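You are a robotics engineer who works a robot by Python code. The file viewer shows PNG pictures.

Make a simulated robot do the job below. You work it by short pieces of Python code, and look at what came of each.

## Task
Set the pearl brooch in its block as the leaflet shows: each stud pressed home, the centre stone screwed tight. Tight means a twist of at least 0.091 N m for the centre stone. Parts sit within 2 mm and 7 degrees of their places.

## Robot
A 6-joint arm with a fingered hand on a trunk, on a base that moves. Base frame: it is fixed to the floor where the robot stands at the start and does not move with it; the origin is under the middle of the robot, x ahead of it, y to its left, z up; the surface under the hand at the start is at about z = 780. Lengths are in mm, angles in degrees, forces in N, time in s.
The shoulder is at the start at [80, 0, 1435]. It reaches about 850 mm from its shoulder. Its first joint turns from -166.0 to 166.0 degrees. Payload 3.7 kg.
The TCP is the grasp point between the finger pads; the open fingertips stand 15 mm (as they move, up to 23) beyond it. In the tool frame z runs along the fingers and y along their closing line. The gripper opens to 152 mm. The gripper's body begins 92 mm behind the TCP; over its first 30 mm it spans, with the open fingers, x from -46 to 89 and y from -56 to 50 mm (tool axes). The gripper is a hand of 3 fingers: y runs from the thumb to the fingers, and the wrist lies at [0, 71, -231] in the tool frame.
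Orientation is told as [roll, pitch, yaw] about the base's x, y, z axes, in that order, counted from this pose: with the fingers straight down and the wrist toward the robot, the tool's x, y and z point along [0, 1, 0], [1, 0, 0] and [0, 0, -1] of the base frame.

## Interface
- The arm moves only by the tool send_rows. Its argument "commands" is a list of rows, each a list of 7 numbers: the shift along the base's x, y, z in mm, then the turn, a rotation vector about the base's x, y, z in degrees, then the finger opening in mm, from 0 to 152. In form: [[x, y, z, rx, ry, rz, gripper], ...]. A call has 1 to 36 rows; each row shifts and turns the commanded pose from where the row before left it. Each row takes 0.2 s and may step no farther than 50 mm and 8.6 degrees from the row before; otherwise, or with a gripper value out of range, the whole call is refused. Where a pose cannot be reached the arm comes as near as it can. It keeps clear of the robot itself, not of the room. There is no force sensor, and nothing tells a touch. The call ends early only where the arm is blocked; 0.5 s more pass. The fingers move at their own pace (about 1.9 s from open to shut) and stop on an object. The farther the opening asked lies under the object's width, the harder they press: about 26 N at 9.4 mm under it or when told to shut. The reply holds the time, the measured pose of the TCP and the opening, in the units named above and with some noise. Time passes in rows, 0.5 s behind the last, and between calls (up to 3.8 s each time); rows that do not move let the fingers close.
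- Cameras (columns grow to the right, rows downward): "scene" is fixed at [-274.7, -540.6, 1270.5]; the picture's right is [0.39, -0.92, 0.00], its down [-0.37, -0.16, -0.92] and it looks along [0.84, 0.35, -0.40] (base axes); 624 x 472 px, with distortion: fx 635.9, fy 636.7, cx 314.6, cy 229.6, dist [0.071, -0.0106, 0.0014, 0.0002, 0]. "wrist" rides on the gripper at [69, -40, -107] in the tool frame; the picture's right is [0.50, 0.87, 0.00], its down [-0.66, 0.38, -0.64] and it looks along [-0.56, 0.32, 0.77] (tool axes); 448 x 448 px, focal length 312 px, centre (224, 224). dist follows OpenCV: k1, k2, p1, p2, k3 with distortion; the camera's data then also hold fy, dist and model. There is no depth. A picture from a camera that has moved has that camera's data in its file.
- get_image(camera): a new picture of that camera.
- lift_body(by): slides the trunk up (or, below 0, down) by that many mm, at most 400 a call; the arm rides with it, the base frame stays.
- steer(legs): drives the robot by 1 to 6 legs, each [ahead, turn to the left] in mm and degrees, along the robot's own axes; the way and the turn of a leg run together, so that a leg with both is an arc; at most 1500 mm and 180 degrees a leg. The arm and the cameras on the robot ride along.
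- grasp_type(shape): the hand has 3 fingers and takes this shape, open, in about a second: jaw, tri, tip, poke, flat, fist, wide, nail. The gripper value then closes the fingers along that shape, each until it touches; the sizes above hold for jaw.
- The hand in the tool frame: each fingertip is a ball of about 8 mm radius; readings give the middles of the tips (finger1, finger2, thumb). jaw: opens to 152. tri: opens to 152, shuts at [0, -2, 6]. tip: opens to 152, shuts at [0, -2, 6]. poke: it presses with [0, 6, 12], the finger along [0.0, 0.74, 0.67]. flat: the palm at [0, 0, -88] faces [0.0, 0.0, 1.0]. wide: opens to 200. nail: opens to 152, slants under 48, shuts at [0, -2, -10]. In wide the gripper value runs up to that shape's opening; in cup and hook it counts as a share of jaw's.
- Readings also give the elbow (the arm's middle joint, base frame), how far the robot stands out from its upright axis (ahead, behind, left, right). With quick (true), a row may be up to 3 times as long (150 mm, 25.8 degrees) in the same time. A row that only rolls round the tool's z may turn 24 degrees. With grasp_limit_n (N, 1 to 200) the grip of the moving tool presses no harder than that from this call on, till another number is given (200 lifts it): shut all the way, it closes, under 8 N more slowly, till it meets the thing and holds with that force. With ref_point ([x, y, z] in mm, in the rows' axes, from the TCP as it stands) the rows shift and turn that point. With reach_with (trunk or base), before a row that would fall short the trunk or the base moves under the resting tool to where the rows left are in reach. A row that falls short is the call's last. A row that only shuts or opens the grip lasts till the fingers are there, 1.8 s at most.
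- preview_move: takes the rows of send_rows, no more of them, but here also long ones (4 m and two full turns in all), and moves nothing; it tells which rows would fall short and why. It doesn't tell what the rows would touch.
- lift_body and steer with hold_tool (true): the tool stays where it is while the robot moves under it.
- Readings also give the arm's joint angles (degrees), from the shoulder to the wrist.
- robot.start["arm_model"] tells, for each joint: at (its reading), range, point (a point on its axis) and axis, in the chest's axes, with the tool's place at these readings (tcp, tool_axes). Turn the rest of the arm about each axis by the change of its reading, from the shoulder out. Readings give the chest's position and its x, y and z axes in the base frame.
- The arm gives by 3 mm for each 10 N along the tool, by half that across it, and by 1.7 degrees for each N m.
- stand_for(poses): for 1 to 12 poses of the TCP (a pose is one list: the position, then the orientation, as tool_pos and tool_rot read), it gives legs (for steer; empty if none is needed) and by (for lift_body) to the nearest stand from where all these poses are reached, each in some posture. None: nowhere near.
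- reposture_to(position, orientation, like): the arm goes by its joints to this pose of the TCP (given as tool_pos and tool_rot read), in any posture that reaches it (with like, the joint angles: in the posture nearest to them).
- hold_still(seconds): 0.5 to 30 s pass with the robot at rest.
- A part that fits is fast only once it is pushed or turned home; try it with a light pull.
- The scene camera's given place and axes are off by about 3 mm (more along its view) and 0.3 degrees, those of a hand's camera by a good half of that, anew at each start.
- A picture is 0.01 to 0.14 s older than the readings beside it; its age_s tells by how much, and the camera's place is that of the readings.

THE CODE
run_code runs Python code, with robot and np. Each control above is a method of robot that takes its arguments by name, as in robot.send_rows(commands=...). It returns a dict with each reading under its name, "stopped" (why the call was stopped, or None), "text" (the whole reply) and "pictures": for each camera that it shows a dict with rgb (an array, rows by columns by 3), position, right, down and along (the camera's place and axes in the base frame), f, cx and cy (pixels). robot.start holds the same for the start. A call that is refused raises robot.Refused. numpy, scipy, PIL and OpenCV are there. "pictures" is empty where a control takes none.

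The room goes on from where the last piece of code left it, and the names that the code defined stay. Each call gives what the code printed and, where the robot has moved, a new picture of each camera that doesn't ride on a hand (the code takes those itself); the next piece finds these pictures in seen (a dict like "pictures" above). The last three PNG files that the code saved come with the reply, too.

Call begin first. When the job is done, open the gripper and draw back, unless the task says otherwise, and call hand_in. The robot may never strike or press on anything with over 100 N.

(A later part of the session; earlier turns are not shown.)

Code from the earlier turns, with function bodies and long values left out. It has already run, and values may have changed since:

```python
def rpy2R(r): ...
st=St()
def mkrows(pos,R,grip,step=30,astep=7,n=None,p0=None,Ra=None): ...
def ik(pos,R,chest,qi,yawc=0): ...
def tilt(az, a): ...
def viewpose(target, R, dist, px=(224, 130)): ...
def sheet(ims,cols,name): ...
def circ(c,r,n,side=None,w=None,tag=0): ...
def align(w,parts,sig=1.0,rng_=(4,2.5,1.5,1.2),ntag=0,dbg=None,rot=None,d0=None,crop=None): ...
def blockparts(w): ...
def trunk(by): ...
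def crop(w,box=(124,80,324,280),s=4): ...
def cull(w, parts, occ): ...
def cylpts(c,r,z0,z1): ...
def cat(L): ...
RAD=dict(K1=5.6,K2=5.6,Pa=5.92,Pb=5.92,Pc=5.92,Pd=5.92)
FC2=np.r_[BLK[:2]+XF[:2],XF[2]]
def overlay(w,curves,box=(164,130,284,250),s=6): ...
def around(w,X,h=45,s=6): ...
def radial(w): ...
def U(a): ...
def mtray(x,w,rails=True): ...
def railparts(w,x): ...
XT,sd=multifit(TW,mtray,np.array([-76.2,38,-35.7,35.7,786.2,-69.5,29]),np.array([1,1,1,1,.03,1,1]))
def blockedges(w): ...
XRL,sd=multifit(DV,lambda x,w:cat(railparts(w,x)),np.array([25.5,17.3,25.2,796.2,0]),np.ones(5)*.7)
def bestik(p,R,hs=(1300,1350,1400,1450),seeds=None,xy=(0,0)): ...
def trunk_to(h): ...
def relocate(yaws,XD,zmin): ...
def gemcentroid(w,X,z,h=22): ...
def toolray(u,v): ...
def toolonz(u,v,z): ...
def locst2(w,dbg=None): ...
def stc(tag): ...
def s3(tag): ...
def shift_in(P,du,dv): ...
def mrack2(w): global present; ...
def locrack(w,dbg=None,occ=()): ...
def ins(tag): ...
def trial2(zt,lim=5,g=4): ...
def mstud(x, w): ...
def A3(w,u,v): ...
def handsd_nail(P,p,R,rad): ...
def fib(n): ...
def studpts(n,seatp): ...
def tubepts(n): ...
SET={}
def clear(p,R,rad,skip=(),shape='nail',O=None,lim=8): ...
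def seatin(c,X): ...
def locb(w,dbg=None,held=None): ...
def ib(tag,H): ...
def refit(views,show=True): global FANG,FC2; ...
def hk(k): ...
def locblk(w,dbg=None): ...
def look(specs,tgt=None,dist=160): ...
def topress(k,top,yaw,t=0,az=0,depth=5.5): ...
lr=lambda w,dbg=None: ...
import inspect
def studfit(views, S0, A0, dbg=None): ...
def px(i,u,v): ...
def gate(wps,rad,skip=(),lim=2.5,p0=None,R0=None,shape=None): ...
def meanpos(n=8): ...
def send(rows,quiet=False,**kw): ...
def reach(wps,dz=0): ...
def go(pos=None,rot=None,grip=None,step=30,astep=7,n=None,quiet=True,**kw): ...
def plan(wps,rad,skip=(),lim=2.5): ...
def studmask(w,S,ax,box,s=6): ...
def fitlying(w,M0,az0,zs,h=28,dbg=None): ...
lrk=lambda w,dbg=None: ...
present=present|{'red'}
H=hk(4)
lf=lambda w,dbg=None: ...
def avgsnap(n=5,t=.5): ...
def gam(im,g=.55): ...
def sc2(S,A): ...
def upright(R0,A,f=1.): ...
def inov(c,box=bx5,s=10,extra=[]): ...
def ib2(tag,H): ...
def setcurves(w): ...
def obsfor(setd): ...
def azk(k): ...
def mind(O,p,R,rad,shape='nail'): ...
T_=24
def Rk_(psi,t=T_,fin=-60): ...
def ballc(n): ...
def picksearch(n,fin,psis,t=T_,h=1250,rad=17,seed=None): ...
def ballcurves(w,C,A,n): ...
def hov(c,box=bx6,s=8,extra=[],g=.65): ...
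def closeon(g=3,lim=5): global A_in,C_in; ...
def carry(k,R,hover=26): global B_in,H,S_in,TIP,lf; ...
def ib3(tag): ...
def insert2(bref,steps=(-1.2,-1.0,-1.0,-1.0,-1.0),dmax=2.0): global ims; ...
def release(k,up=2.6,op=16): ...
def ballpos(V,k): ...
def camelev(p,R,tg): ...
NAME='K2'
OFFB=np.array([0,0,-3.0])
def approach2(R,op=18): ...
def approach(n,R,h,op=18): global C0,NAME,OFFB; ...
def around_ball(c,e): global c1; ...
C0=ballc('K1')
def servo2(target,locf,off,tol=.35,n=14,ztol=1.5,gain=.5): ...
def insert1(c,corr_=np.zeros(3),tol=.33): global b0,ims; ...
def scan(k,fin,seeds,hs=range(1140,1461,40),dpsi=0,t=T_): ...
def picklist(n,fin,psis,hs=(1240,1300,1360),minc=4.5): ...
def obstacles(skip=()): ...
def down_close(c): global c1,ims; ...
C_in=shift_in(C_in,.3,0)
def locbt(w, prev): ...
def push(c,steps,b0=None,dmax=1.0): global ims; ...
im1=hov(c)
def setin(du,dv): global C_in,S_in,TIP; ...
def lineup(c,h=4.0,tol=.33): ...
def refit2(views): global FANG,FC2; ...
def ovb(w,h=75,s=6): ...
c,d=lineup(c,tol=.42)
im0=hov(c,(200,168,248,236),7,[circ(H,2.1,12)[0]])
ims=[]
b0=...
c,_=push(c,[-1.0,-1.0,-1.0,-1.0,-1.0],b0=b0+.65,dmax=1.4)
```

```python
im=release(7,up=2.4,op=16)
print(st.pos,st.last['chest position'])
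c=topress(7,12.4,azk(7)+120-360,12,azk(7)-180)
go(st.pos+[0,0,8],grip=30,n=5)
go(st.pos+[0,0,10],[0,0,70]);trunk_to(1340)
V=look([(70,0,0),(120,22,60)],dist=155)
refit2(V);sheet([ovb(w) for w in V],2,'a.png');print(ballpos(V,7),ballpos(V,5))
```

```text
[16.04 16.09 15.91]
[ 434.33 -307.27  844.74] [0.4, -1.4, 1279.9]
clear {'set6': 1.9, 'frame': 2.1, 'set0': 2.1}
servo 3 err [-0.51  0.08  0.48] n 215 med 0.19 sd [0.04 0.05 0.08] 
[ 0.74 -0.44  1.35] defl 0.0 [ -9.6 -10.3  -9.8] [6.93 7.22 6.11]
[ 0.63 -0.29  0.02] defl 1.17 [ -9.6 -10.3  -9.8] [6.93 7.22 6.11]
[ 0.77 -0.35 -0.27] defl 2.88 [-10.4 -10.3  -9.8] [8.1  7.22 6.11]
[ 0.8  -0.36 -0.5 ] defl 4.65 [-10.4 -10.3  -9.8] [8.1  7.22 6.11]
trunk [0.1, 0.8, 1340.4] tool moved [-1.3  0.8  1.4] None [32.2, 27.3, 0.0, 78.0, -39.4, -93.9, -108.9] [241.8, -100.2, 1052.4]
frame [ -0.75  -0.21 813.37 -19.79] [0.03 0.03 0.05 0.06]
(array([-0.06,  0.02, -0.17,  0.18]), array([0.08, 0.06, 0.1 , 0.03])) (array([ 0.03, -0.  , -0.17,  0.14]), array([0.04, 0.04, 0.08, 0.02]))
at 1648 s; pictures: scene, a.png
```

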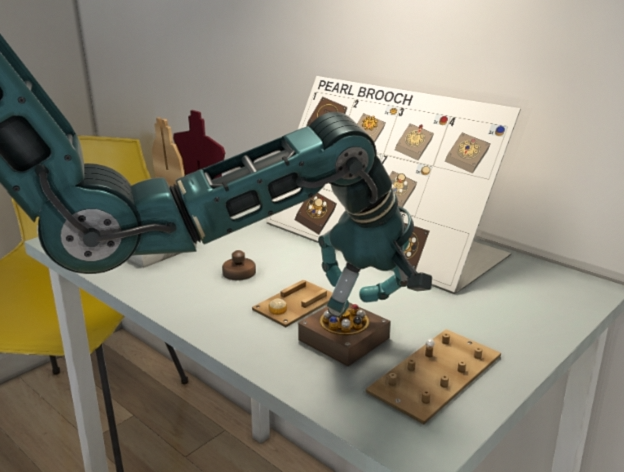

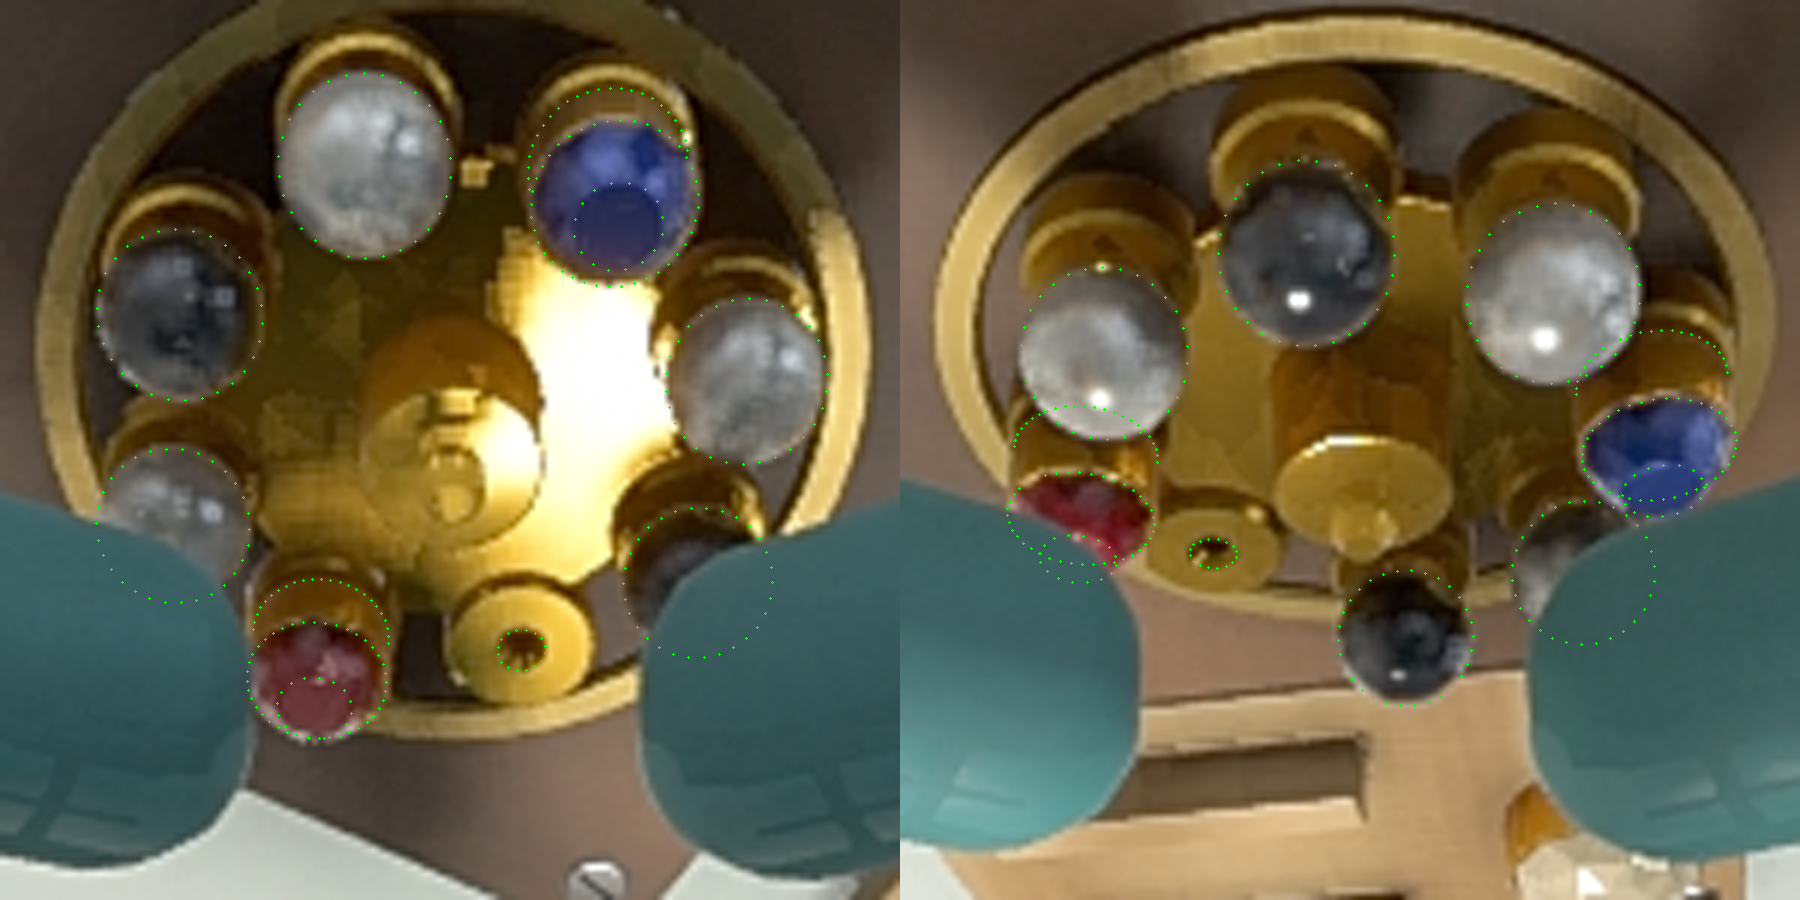

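```python
go(st.pos+[0,0,20],[0,0,105])
trunk_to(1310)
Rp=Rk_(113,T_,60)
c,e=approach('Pb',Rp,1240)
c=locrack(avgsnap(5))
sheet([gam(overlay(c,ballcurves(c,C0,[0,0,1],NAME),(174,160,254,240),10),.8)],1,'a.png')
```

```text
trunk [-0.3, -1.1, 1313.1] tool moved [-0.4 -0.5  1.8] None [33.9, 20.1, 0.0, 98.3, -24.9, -86.8, -144.5] [205.2, -82.2, 1001.8]
trunk [-1.1, -1.5, 1305.8] tool moved [ 1.4 -0.2 -1.6] None [40.1, 48.8, 0.0, 45.4, -29.3, -76.8, -158.5] [297.2, -183.2, 1108.2]
gate {'Pb': 3.6, 'Pa': 8.7, 'plate': 8.7}
servo 16 err [-0.59 -0.36 -0.04] n 270 med 0.24 sd [0.03 0.04 0.06]
at 1671 s; pictures: scene, a.png
```

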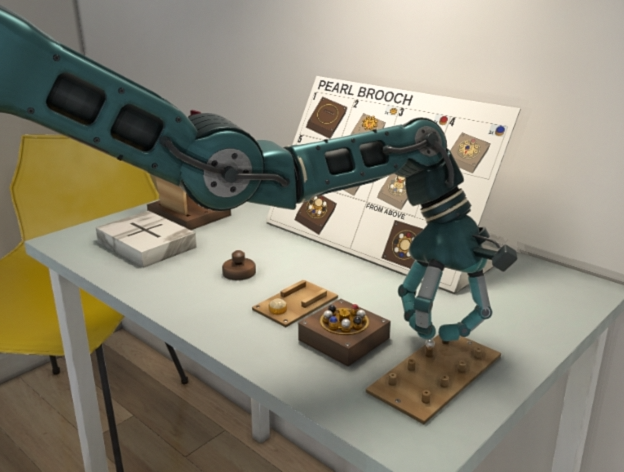

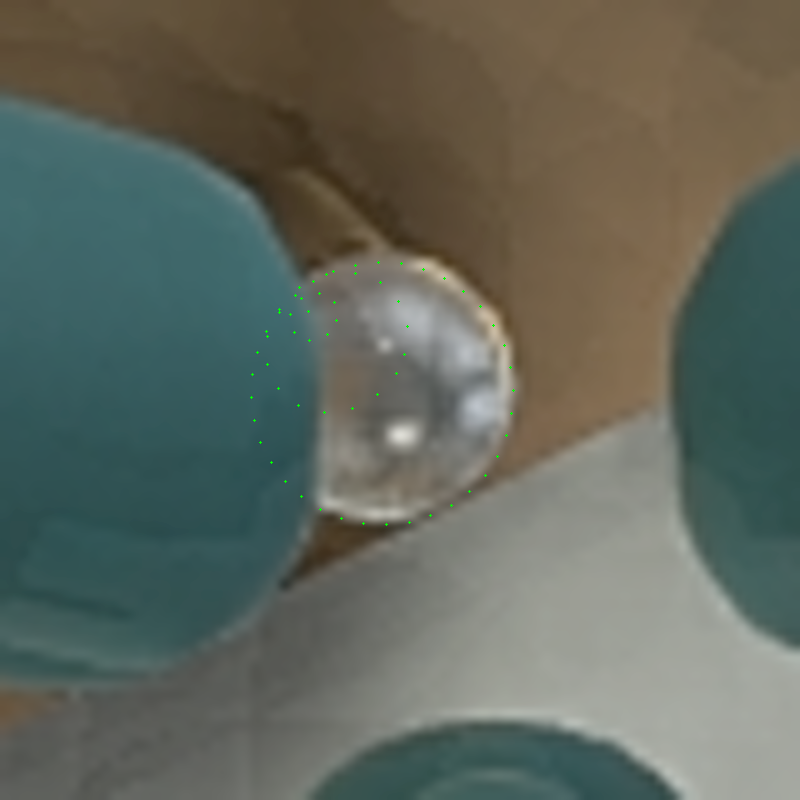

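```python
c,e=servo2(C0+[0,0,15],locrack,OFFB,tol=.35,n=14,ztol=2.5)
c=locrack(avgsnap(4));down_close(c)
```

```text
servo2 [[-0.6, -0.3, -0.1], [0.3, 0.2, -0.1], [0.3, 0.2, -0.1], [0.3, 0.2, -0.1], [-0.1, 1.2, 0.1], [-1.1, 0.8, 0.2], [-0.4, -0.9, 0.4], [-0.4, -0.9, 0.4], [0.2, 0.6, 0.4], [-0.4, -0.7, 0.6], [0.6, -0.3, 0.8], [0.5, -0.2, 0.7], [-0.5, -0.4, 0.9], [-0.6, -0.2, -0.0]]
Traceback (most recent call last):
  File "code206", line 3, in <module>
    c=locrack(avgsnap(4));down_close(c)
                          ~~~~~~~~~~^^^
  File "code186", line 4, in down_close
    p,R=toolof(c);d=p+R@OFFB-C0;assert np.hypot(*d[:2])<.55,d
                                       ^^^^^^^^^^^^^^^^^^^^
AssertionError: [ 0.58  0.26 15.  ]
at 1688 s; pictures: scene
```

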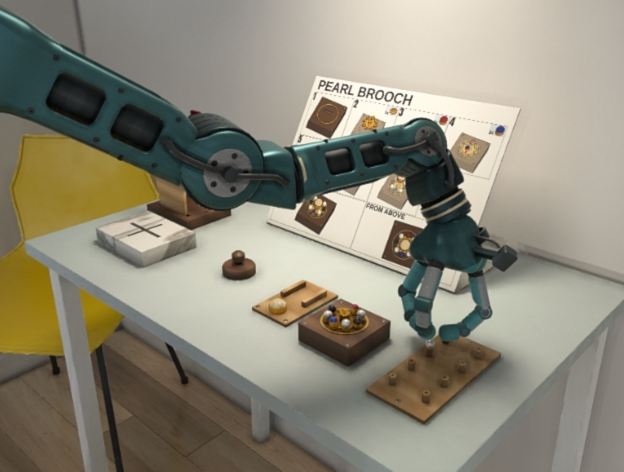

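```python
c,e=servo2(C0+[0,0,15],locrack,OFFB,tol=.4,n=24,ztol=2.5)
c=locrack(avgsnap(4));down_close(c)
```

```text
servo2 [[-0.6, -0.3, 0.0], [0.4, 0.1, -0.0], [0.4, 0.2, -0.0], [0.4, 0.1, -0.0], [0.4, 0.1, -0.0], [0.4, 0.2, -0.0], [-0.6, -0.2, 0.2], [0.8, -0.6, 0.5], [-0.7, 0.2, 0.5], [-0.2, -0.7, 0.6], [-0.2, -0.7, 0.6], [-0.7, 0.2, 0.8], [0.3, 0.8, -0.1], [0.2, 0.8, -0.2], [-0.3, -0.5, 0.1], [0.6, 0.1, 0.2], [-0.4, -0.2, 0.2]]
before [ 0.31  0.19 -3.39] [17.32 17.51 16.8 ]
[ 0.32  0.12 -3.37] 7.7 [11.54 12.18 10.8 ] [-10.  -10.1 -11.5]
[11.54 12.18 10.8 ] [-10.  -10.1 -11.5]
[11.54 12.18 10.8 ] [-10.  -10.1 -11.5]
at 1716 s; pictures: scene, a.png
```

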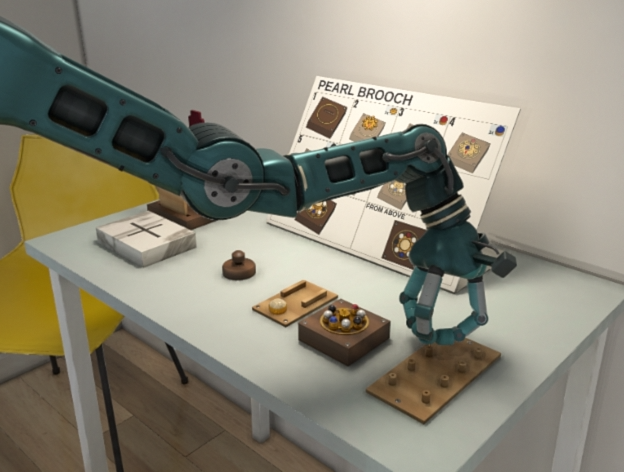

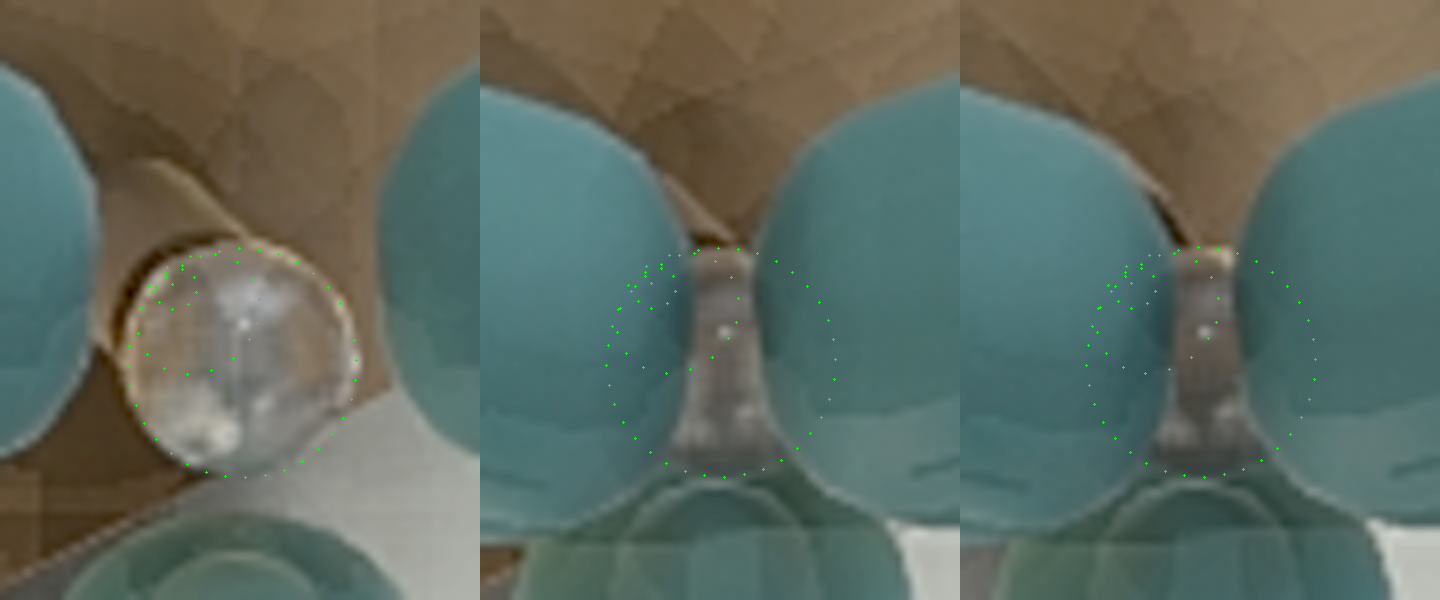

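```python
ref=ims[2];present.discard('Pb')
psi1=azk(1)+120;R1_=Rk_(psi1,T_,60);p=hk(1)+[0,0,6.5]-R1_@C_in
trunk(35);print(st.pos,st.last['chest position'])
w1=(np.array([432,-305,849.]),Rk_(122,T_,60))
plan([w1],11.5);go(*w1,step=10,astep=3)
q,e=ik(st.pos,st.R,[0,0,1450],st.last['joint angles']);print(q,e);assert e<1 and q[3]>25
trunk_to(1450);st.R=w1[1]
c=avgsnap(4);im1=hov(c)
print(reach([(p+[0,0,30],R1_)]),reach([(p+[0,0,26],R1_)]))
print(robot.preview_move(commands=mkrows(p+[0,0,30],R1_,3,20,6))['text'][:400])
sheet([ref,im1],2,'a.png')
```

```text
[ 425.11 -406.2   842.67] [-0.0, -0.4, 1285.8]
gate {}
[  30.45   45.89    0.     13.49  -40.06  -48.12 -135.39] 0.2502676839836875
Traceback (most recent call last):
  File "code208", line 7, in <module>
    q,e=ik(st.pos,st.R,[0,0,1450],st.last['joint angles']);print(q,e);assert e<1 and q[3]>25
                                                                             ^^^^^^^^^^^^^^^
AssertionError
at 1720 s; pictures: scene
```

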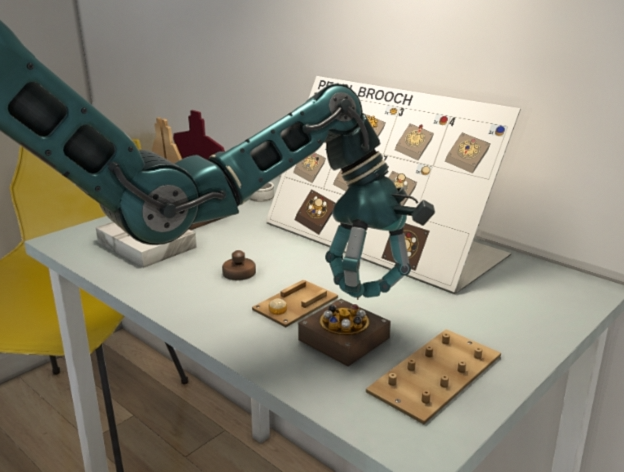

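```python
def trunk_safe(h):
    R=st.R.copy();q,e=ik(st.pos,R,[0,0,h],st.last['joint angles']);print(q,e);assert e<1 and q[3]>27
    trunk_to(h);st.R=R
trunk_safe(1385)
w2_=(np.r_[p[:2],848.],Rk_(135,T_,60));print(reach([w2_]));plan([w2_],11.5);go(*w2_,step=8,astep=3)
trunk_safe(1447)
c=avgsnap(4);im1=hov(c)
print(reach([(p+[0,0,30],R1_)]),reach([(p+[0,0,26],R1_)]))
print(robot.preview_move(commands=mkrows(p+[0,0,30],R1_,3,20,6))['text'][:400])
sheet([ref,im1],2,'a.png')
```

```text
[  30.44   33.37    0.     54.38  -30.35  -71.6  -154.2 ] 5.039661150472593e-13
trunk [0.2, 0.5, 1383.4] tool moved [ 0.3  0.2 -0.1] None [30.3, 33.0, 0.0, 56.0, -30.0, -72.6, -154.8] [266.2, -110.2, 1115.6]
(np.float64(1.9725888961485477e-11), np.float64(56.0), array([  26.39,   28.5 ,    0.  ,   63.22,  -27.06,  -70.77, -164.5 ]))
gate {}
[  26.33   32.83    0.     41.07  -31.56  -55.22 -154.68] 4.3493351920760633e-13
trunk [-1.0, 0.2, 1448.3] tool moved [0.1 0.1 0. ] None [26.2, 33.2, 0.0, 39.9, -31.8, -54.5, -154.4] [271.6, -95.5, 1181.2]
(np.float64(3.2433700647799866e-12), np.float64(39.9), array([  26.34,   28.83,    0.  ,   47.8 ,  -26.91,  -52.76, -166.99])) (np.float64(5.697076441046143e-12), np.float64(39.9), array([  26.34,   29.28,    0.  ,   46.06,  -27.37,  -51.61, -166.24]))
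every row is in reach
fingertips at the last pose, as now bent (base frame): [[441.0, -280.0, 860.0], [451.0, -265.0, 853.0], [459.0, -282.0, 853.0]]
at 1727 s; pictures: scene, a.png
```

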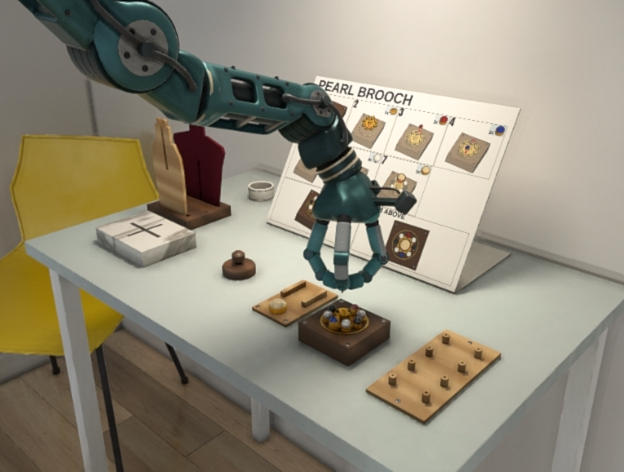

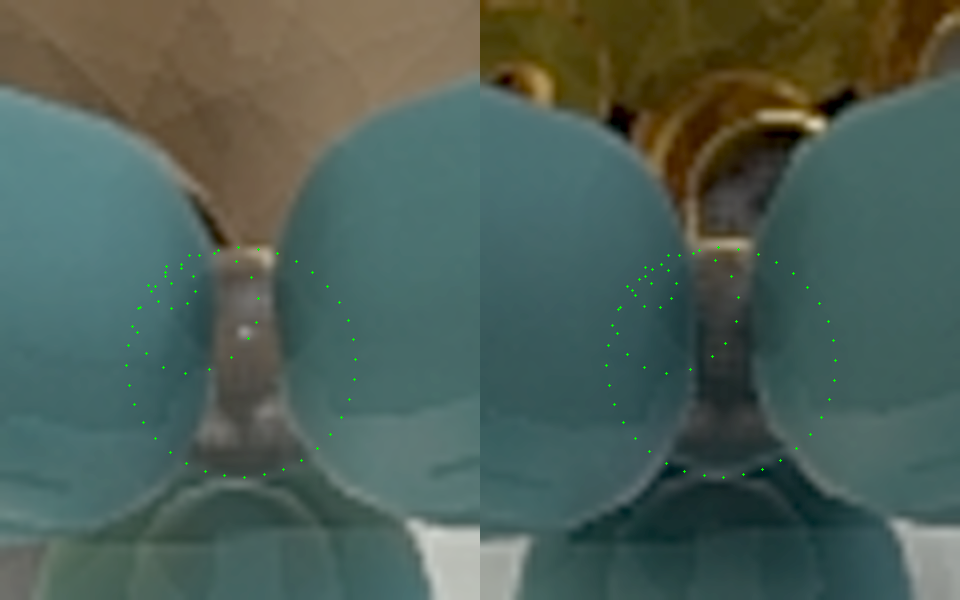

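```python
setin(.3,-.6)
c,dbg=carry(1,R1_,hover=30)
c,d=lineup(c,tol=.4);im0=hov(c,(200,168,248,236),7,[circ(H,2.1,12)[0]]);ims=[]
print(ballpos([c],7)[0],ballpos([c],5)[0],st.last['joint angles'])
if np.hypot(*d[:2])<.6:
    c,b0=push(c,[-(d[2]-1.2),-1.2,-1.1,-1.0])
sheet([im0]+ims,5,'a.png')
```

```text
gate {'set0': 3.5, 'set2': 3.4, 'frame': 8.4}
(np.float64(4.762528299160868e-11), np.float64(36.61916567603577), array([  26.31,   32.03,    0.  ,   36.62,  -30.21,  -45.76, -161.93]))
[ 0.78  0.6  25.56] [-0. -0.  1.] [-0.61  0.5   0.04] 175 [0.05 0.04 0.07] [11.54 10.88 11.72] [-10.   -9.6 -10.7]
servo2 [[-0.6, -0.6, -0.6], [-0.6, -0.6, -0.5], [0.4, -0.1, -0.4]]
lined [-0.38  0.09  5.09] 205 [0.05 0.04 0.07]
[ 0.1  -0.13  0.24  0.18] [ 0.42 -0.12  0.04  0.23] [26.4, 28.9, 0.0, 47.1, -27.0, -52.0, -166.9]
-3.8909469034369293 tip-hole [-0.02 -0.19  1.05] seat z 4.85 defl -0.15 rd [ 2.3 -0.4 -0.9] [11.54 10.88 11.73] [-10.   -9.6 -10.5] 210
-1.2 tip-hole [ 0.01 -0.24 -0.05] seat z 3.75 defl -0.05 rd [ 2.5 -0.7  0.3] [11.54 10.88 10.92] [-10.   -9.6 -11.1] 212
-1.1 tip-hole [-0.3  -0.19 -1.69] seat z 2.11 defl -0.59 rd [ 1.2 -0.3 -1.4] [11.54 10.88 10.92] [-10.   -9.6 -11.1] 210
-1.0 tip-hole [-0.34 -0.18 -2.44] seat z 1.36 defl -0.34 rd [ 0.4 -0.8 -0.5] [11.54 10.88 10.92] [-10.   -9.6 -11.1] 214
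at 1742 s; pictures: scene, a.png
```

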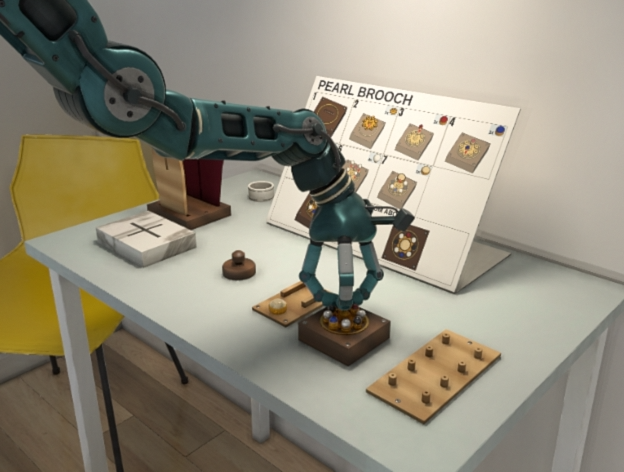

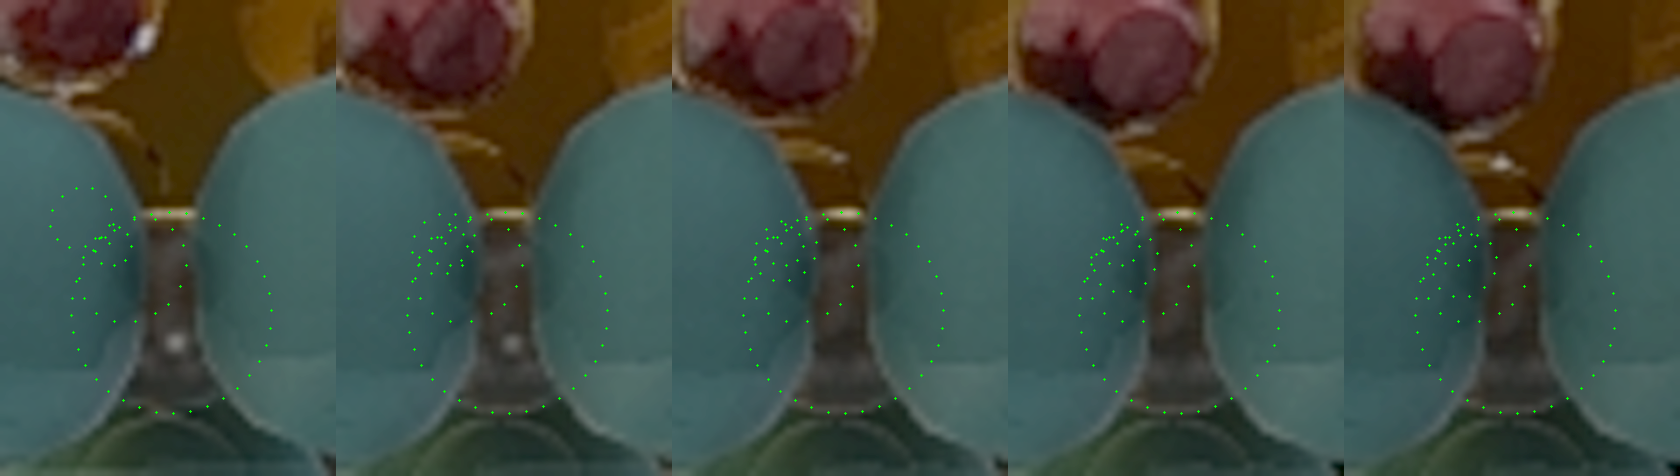

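```python
c,_=push(c,[-1.0,-1.0,-1.0,-1.0,-1.0],b0=b0-.3,dmax=1.4);sheet(ims,5,'a.png')
```

```text
-1.0 tip-hole [-0.24 -0.28 -3.49] seat z 0.31 defl -0.09 rd [ 1.3  0.8 -1.6] [11.54 10.88 10.92] [-10.   -9.6 -11.1] 218
-1.0 tip-hole [-0.29 -0.14 -3.97] seat z -0.17 defl 0.43 rd [ 1.4  0.9 -1. ] [11.54 10.88 10.92] [-10.   -9.6 -11.1] 216
-1.0 tip-hole [-0.28 -0.08 -4.24] seat z -0.44 defl 1.16 rd [ 1.3 -0.1 -0.5] [11.48 11.39 10.92] [-10.5 -11.1 -11.1] 213
-1.0 tip-hole [-0.18 -0.1  -4.28] seat z -0.48 defl 2.12 rd [1.3 0.  0.4] [11.48 11.39 10.92] [-10.5 -11.1 -11.1] 215
at 1747 s; pictures: scene, a.png
```

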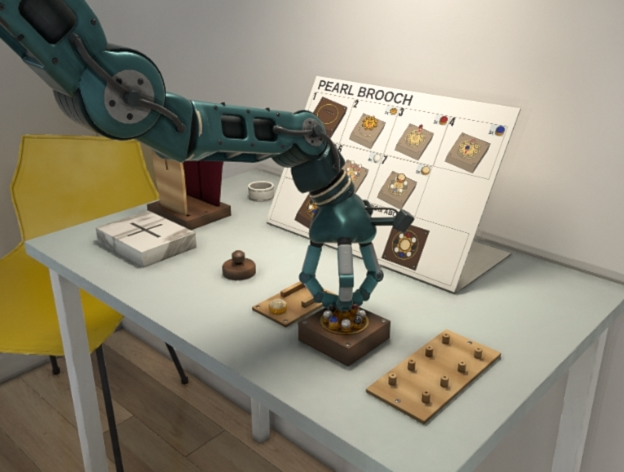

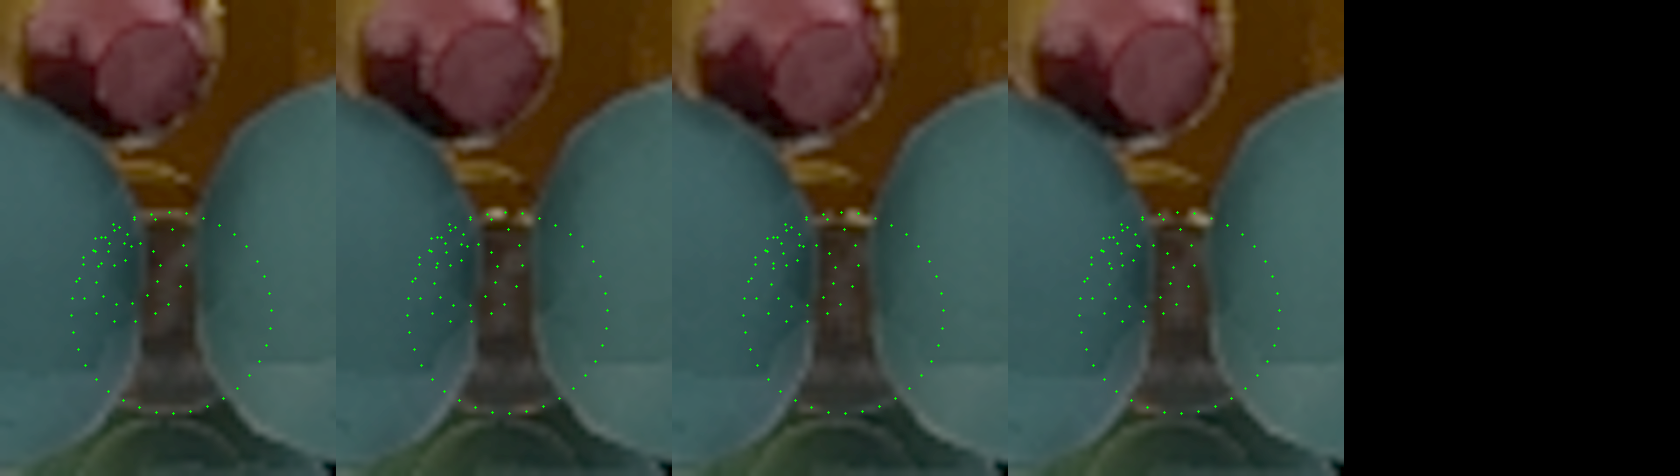

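```python
im=release(1,up=2.4,op=16)
print(st.pos,st.last['chest position'])
R=tilt(azk(1)+180,12)@rpy2R([0,0,138]);pt=hk(1)+[0,0,10]
print(reach([(pt+[0,0,31],R),(pt+[0,0,7],R)]))
c=topress(1,12.4,138,12,azk(1)+180)
go(st.pos+[0,0,8],grip=30,n=5)
go(st.pos+[-15,-5,10],[0,0,115]);trunk_safe(1350)
V=look([(115,0,0),(45,0,0)],dist=175)
refit2(V);sheet([ovb(w) for w in V],2,'a.png')
for k in (1,2,3,5,6,7): print(k,ballpos(V,k)[0])
```

```text
[15.63 16.11 15.7 ]
[ 444.08 -278.3   845.92] [-0.3, 0.6, 1445.9]
(np.float64(3.87074291053167e-12), np.float64(48.4), array([  30.34,   22.74,    0.  ,   56.55,  -21.13,  -47.48, -162.39]))
clear {'set0': 1.5, 'frame': 2.2, 'set2': 2.5}
servo 2 err [ 0.03 -0.52  0.77] n 226 med 0.3 sd [0.03 0.03 0.07] 
[-0.2   0.57  1.43] defl 0.0 [ -9.8 -10.6 -11.6] [5.72 7.03 6.3 ]
[ 0.04  0.46 -0.82] defl 0.25 [ -9.8 -10.6 -11.6] [5.72 7.03 6.3 ]
[ 0.33  0.45 -1.07] defl 2.0 [ -9.8 -10.6 -11.6] [5.72 7.03 6.3 ]
[ 0.47  0.45 -1.4 ] defl 3.67 [ -9.8 -10.9 -11.6] [5.72 7.12 6.3 ]
[ 1.14  0.32 -1.78] defl 5.29 [-10.9 -10.9 -11.6] [6.8  7.12 6.3 ]
[  34.39   16.38    0.     93.42  -19.82  -74.88 -150.24] 2.0217164644652512e-13
trunk [-0.8, 0.4, 1350.5] tool moved [-0.3 -0.6  0.3] None [34.0, 16.4, 0.0, 93.0, -20.3, -74.5, -149.9] [190.1, -74.9, 1035.5]
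frame [ -0.75  -0.14 813.13 -19.51] [0.04 0.03 0.09 0.07]
1 [ 0.17 -0.01 -0.74  0.2 ]
2 [-0.52 -0.24 -0.03 -0.08]
3 [ 0.2  -0.08 -0.64  0.08]
5 [ 0.02  0.05 -0.29  0.1 ]
6 [ 0.18  0.11 -1.22  0.03]
7 [ 0.05  0.18 -0.53  0.07]
at 1775 s; pictures: scene, a.png
```

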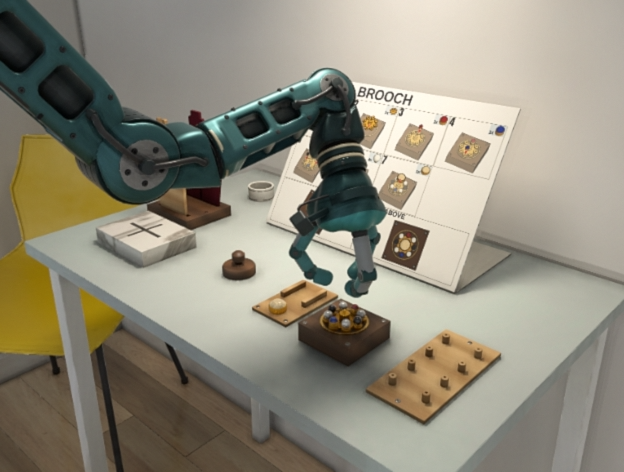

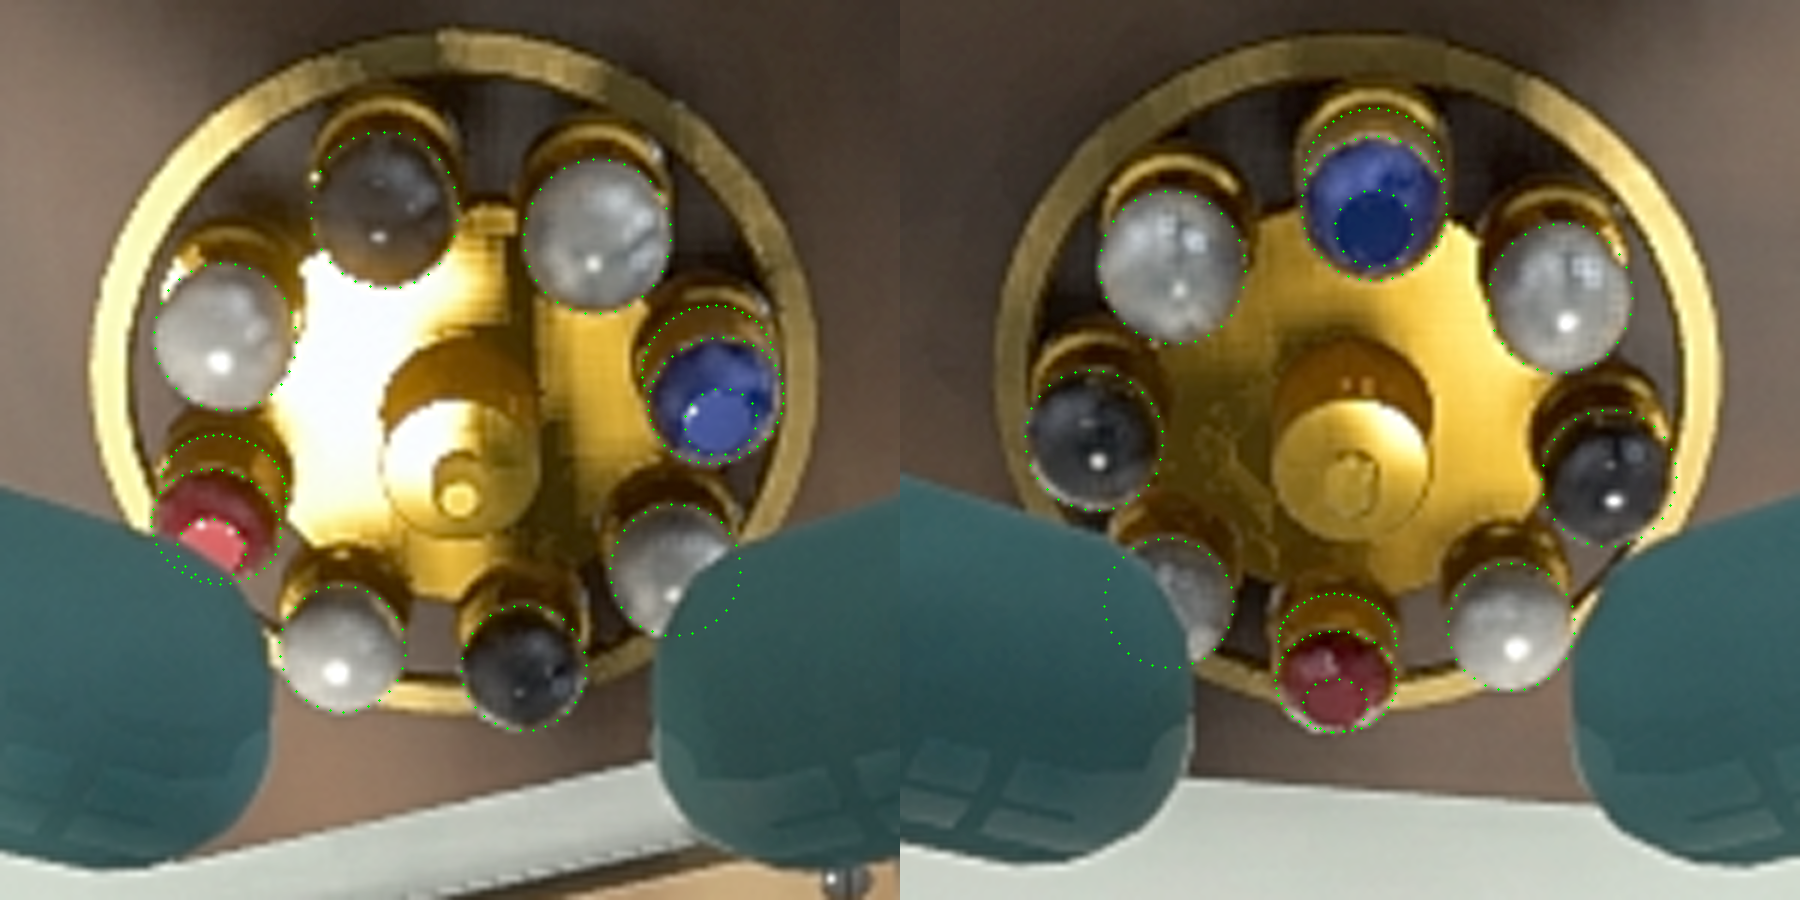

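```python
def locblk2(w,prev):
    L=[mtray(XT,w)]+blockedges(w)+[p_[:2] for p_ in blockparts(w)];P,N=cat(L)
    occ=[studpts(n,hk(k)) for k,n in SET.items()]+[cylpts(FC2,6.8,811,827)]+[cylpts(hk(k),6.3,808.3,813.4) for k in range(8)]
    w=dict(w);w['position']=prev['position']+(w['cmd'][0]-prev['cmd'][0])
    for key in ('right','down','along'): w[key]=prev[key]
    return align(w,cull(w,[(P,N,np.zeros(len(P)))],occ),sig=.6,rng_=(3,2,1.5,1.2))
def anag(a,b,box=(144,110,304,230),s=5):
    A=gam(crop(a,box,s),.55).mean(2);B=gam(crop(b,box,s),.55).mean(2);lo,hi=np.percentile(A,[1,99.5]);f=lambda X:np.clip((X-lo)/(hi-lo),0,1)*255
    return np.dstack([f(A),f(B),f(B)]).astype(np.uint8)
def pulltest(k,fin,hz=6.5,lift=1.8):
    R=Rk_((azk(k)+180-fin+90)%360-90,T_,fin);C=hk(k)+[0,0,hz];off=np.array([0,0,-3.3]);p=C-R@off
    plan([(np.r_[st.pos[:2],max(st.pos[2],p[2]+30)],st.R),(p+[0,0,30],R)],16,lim=3)
    print('end clear',clear(p,R,15.5,lim=3))
    go(np.r_[st.pos[:2],max(st.pos[2],p[2]+30)]);go(p+[0,0,30],R,grip=15);trunk(-17)
    c,e=servo2(C+[0,0,13],locb,off,tol=.45,n=16,ztol=2.5);assert np.hypot(*e[:2])<.9
    trunk(-(13-e[2]));go(grip=3,grasp_limit_n=5);ca=avgsnap(5,1.2)
    trunk(lift);cb=avgsnap(5,.8);print(radial(ca),radial(cb),cb['tp']-ca['tp'])
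    trunk(-lift);go(grip=15,n=5);trunk(30)
    return anag(ca,cb)
im=pulltest(5,-60);sheet([im],1,'a.png')
```

```text
gate {}
end clear {'set6': 0.7, 'set4': 0.9, 'frame': 1.5, 'set5': 2.2}
servo2 [[-1.4, -1.6, 0.2], [-4.5, 0.9, 2.5], [3.8, -0.7, -2.9], [1.6, -0.4, 0.0], [0.2, 1.2, -0.8], [-1.2, 0.7, -0.3], [-0.0, -1.0, 0.4], [-0.0, -1.0, 0.4], [0.3, 0.4, -0.4]]
[12.01 12.14 10.92] [11.99 12.14 10.92] [ 0.6 -1.   1.7]
at 1797 s; pictures: scene, a.png
```

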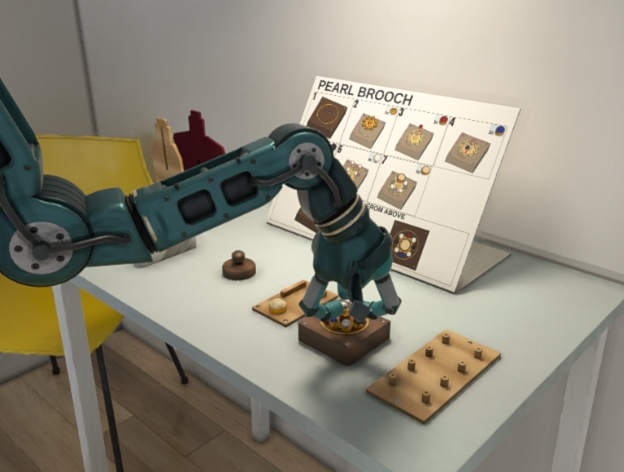

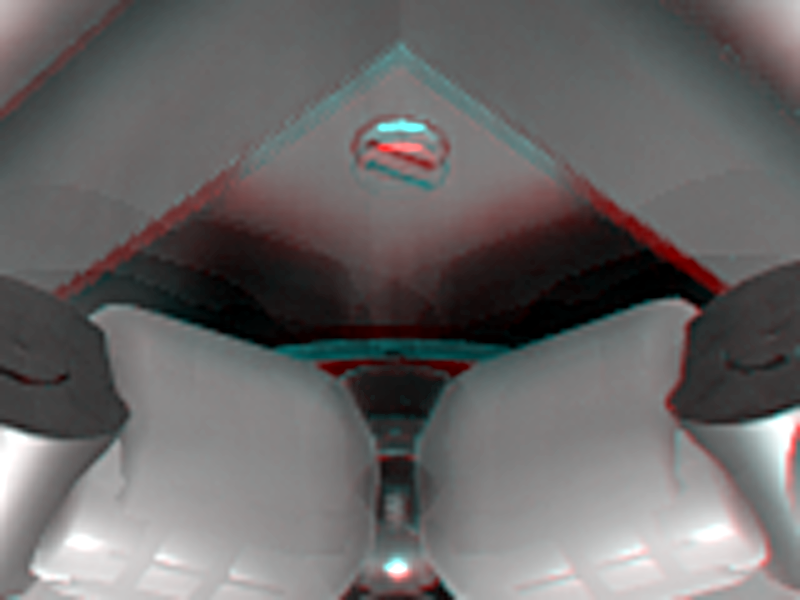

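```python
def pulltest(k,fin,hz=6.5,lift=1.8,h=None):
    R=Rk_((azk(k)+180-fin+90)%360-90,T_,fin);C=hk(k)+[0,0,hz];off=np.array([0,0,-3.3]);p=C-R@off
    if h: 
        go(np.r_[p[:2],p[2]+30],None);trunk_safe(h)
    plan([(np.r_[st.pos[:2],max(st.pos[2],p[2]+30)],st.R),(p+[0,0,30],R)],16,lim=3)
    go(np.r_[st.pos[:2],max(st.pos[2],p[2]+30)]);go(p+[0,0,30],R,grip=15)
    c0=locblk(avgsnap(3));refit2([c0]+V[-1:]*0);C=hk(k)+[0,0,hz]
    trunk(-16)
    c,e=servo2(C+[0,0,13.5],locb,off,tol=.5,n=16,ztol=2.5);assert np.hypot(*e[:2])<.9
    im0=gam(overlay(c,setcurves(c),(164,110,284,230),5),.7)
    if SET[k] in RAD:
        x=ballpos([c],k)[0];print('ball',x);assert np.abs(x[:3]).max()<1.1
    assert np.abs(c['shift']).max()<3.2,c['shift']
    trunk(-(13.5-e[2]));go(grip=3,grasp_limit_n=5);ca=avgsnap(5,1.2)
    trunk(lift);cb=avgsnap(5,.8);print(radial(ca),radial(cb),cb['tp']-ca['tp'])
    trunk(-lift);go(grip=15,n=5);trunk(30)
    return np.hstack([im0,anag(ca,cb)])
print(st.last['chest position'])
ima=pulltest(4,-60,hz=6.0);sheet([ima],1,'a.png')
go(st.pos+[0,0,3],[0,0,60])
imb=pulltest(2,180,h=1300);sheet([imb],1,'b.png')
```

```text
[0.6, -0.5, 1349.3]
gate {}
frame [ -0.77  -0.38 813.51 -19.28] [0.22 0.11 0.2  0.29]
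servo2 [[-1.7, -0.8, -0.6], [0.1, 0.1, -0.3]]
[11.75 12.66  9.6 ] [11.75 12.04 11.9 ] [0.3 1.1 3.4]
[  27.89   26.56    0.     85.79  -42.56 -108.26 -103.28] 2.1566922994422847e-13
trunk [0.6, -0.5, 1303.7] tool moved [ 1.1  0.9 -0.5] None [27.7, 26.4, 0.0, 85.1, -42.5, -107.4, -102.6] [242.9, -84.8, 1014.2]
gate {}
frame [ -0.43  -0.81 812.06 -19.44] [0.09 0.1  0.27 0.11]
servo2 [[0.3, -1.3, -0.5], [-0.2, 0.0, 0.6]]
ball [ 0.26  0.07 -0.13 -0.14]
[11.41 11.03 11.62] [11.58 11.03 11.62] [0.1 0.2 2.2]
at 1829 s; pictures: scene, a.png, b.png
```

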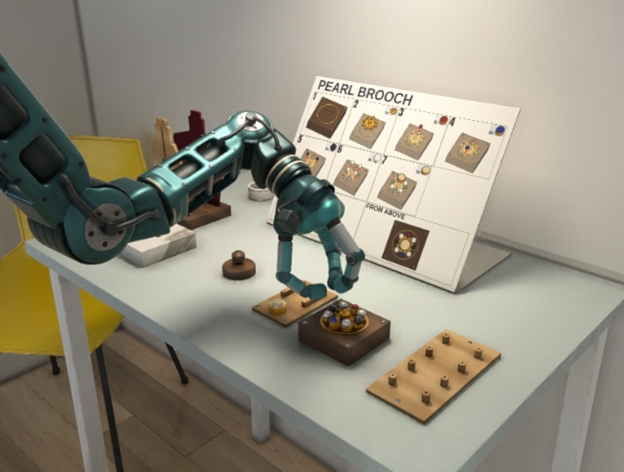

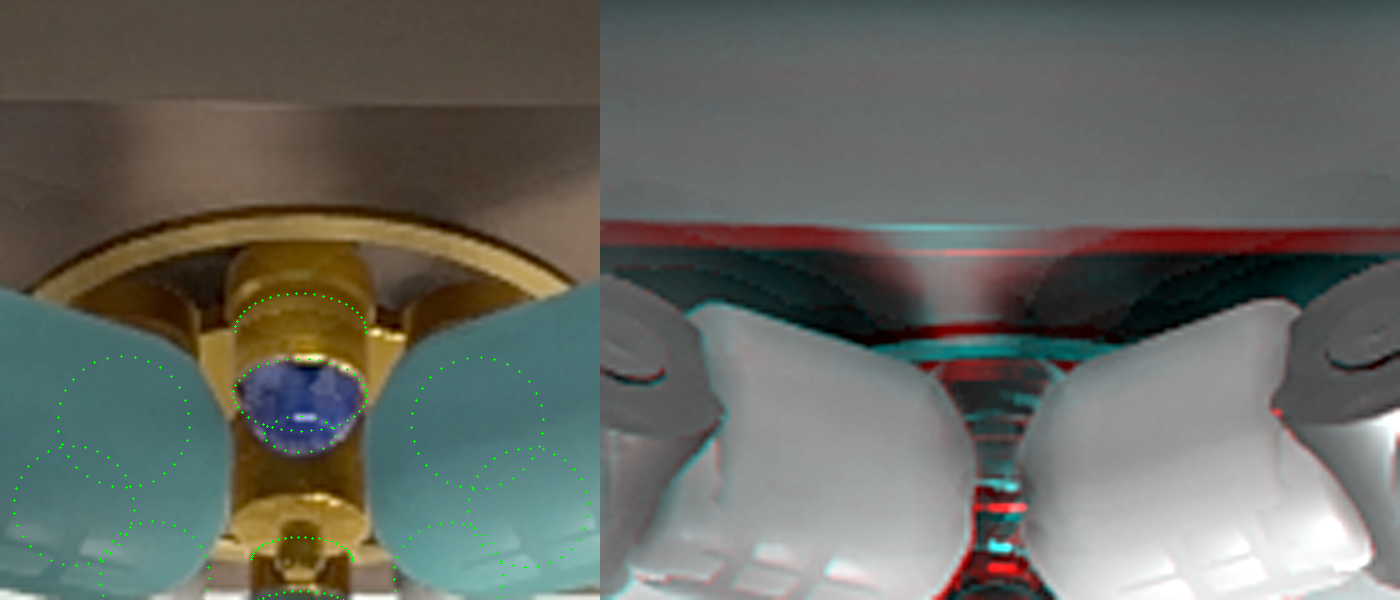

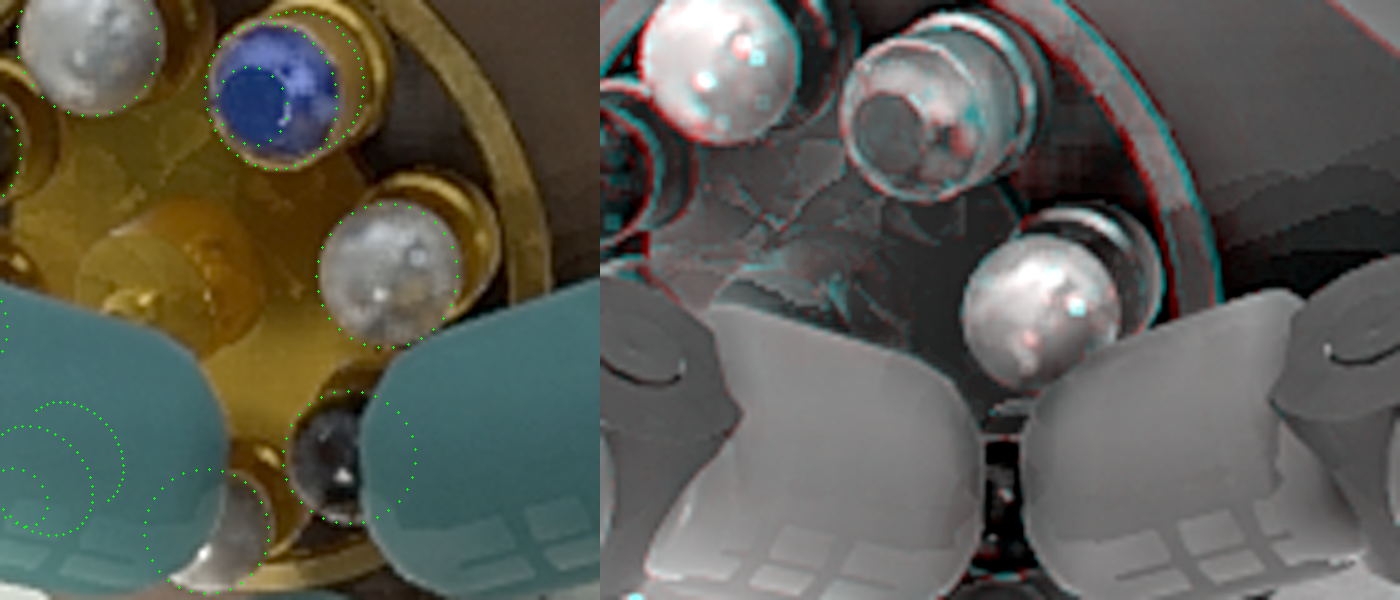

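```python
go(st.pos+[0,0,10],[0,0,70],grip=44,n=8);trunk_safe(1340)
V=look([(70,0,0),(110,20,50)],dist=160);refit2(V);sheet([ovb(w) for w in V],2,'b.png')
ST=np.array([452.4,-173.1,793.])
W=[]
for yaw,t in ((100,15),(40,15)):
    R=Rk_(yaw,t);p=viewpose(ST,R,160,(224,150));print(p,clear(p,R,30,lim=15))
    plan([(np.r_[st.pos[:2],870],st.R),(np.r_[p[:2],870],R),(p,R)],30,lim=5)
    go(np.r_[st.pos[:2],870]);go(np.r_[p[:2],870],R);go(p);W.append(locblk(avgsnap(5,1)));print(W[-1]['shift'],W[-1]['n'],W[-1]['sd'])
sheet([around(w,ST,75,6) for w in W],2,'a.png');print(XT,XRL);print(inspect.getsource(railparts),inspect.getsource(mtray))
```

```text
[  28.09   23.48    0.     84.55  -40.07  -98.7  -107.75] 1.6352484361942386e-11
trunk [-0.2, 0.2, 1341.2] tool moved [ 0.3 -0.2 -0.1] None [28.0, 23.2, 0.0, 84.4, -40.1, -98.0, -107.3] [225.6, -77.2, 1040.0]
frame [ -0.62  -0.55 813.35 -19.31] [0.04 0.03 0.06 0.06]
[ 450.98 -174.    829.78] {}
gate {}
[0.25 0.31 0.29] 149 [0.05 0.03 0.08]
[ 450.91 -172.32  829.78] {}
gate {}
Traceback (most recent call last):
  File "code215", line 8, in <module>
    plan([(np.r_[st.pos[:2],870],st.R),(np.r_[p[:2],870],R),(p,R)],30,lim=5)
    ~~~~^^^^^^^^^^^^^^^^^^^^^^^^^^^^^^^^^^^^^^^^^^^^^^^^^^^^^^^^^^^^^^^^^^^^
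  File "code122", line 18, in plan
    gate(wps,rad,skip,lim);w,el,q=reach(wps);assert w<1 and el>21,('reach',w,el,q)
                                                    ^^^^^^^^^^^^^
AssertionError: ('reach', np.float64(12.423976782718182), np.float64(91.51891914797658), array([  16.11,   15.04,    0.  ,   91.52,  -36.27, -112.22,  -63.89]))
at 1843 s; pictures: scene, b.png
```

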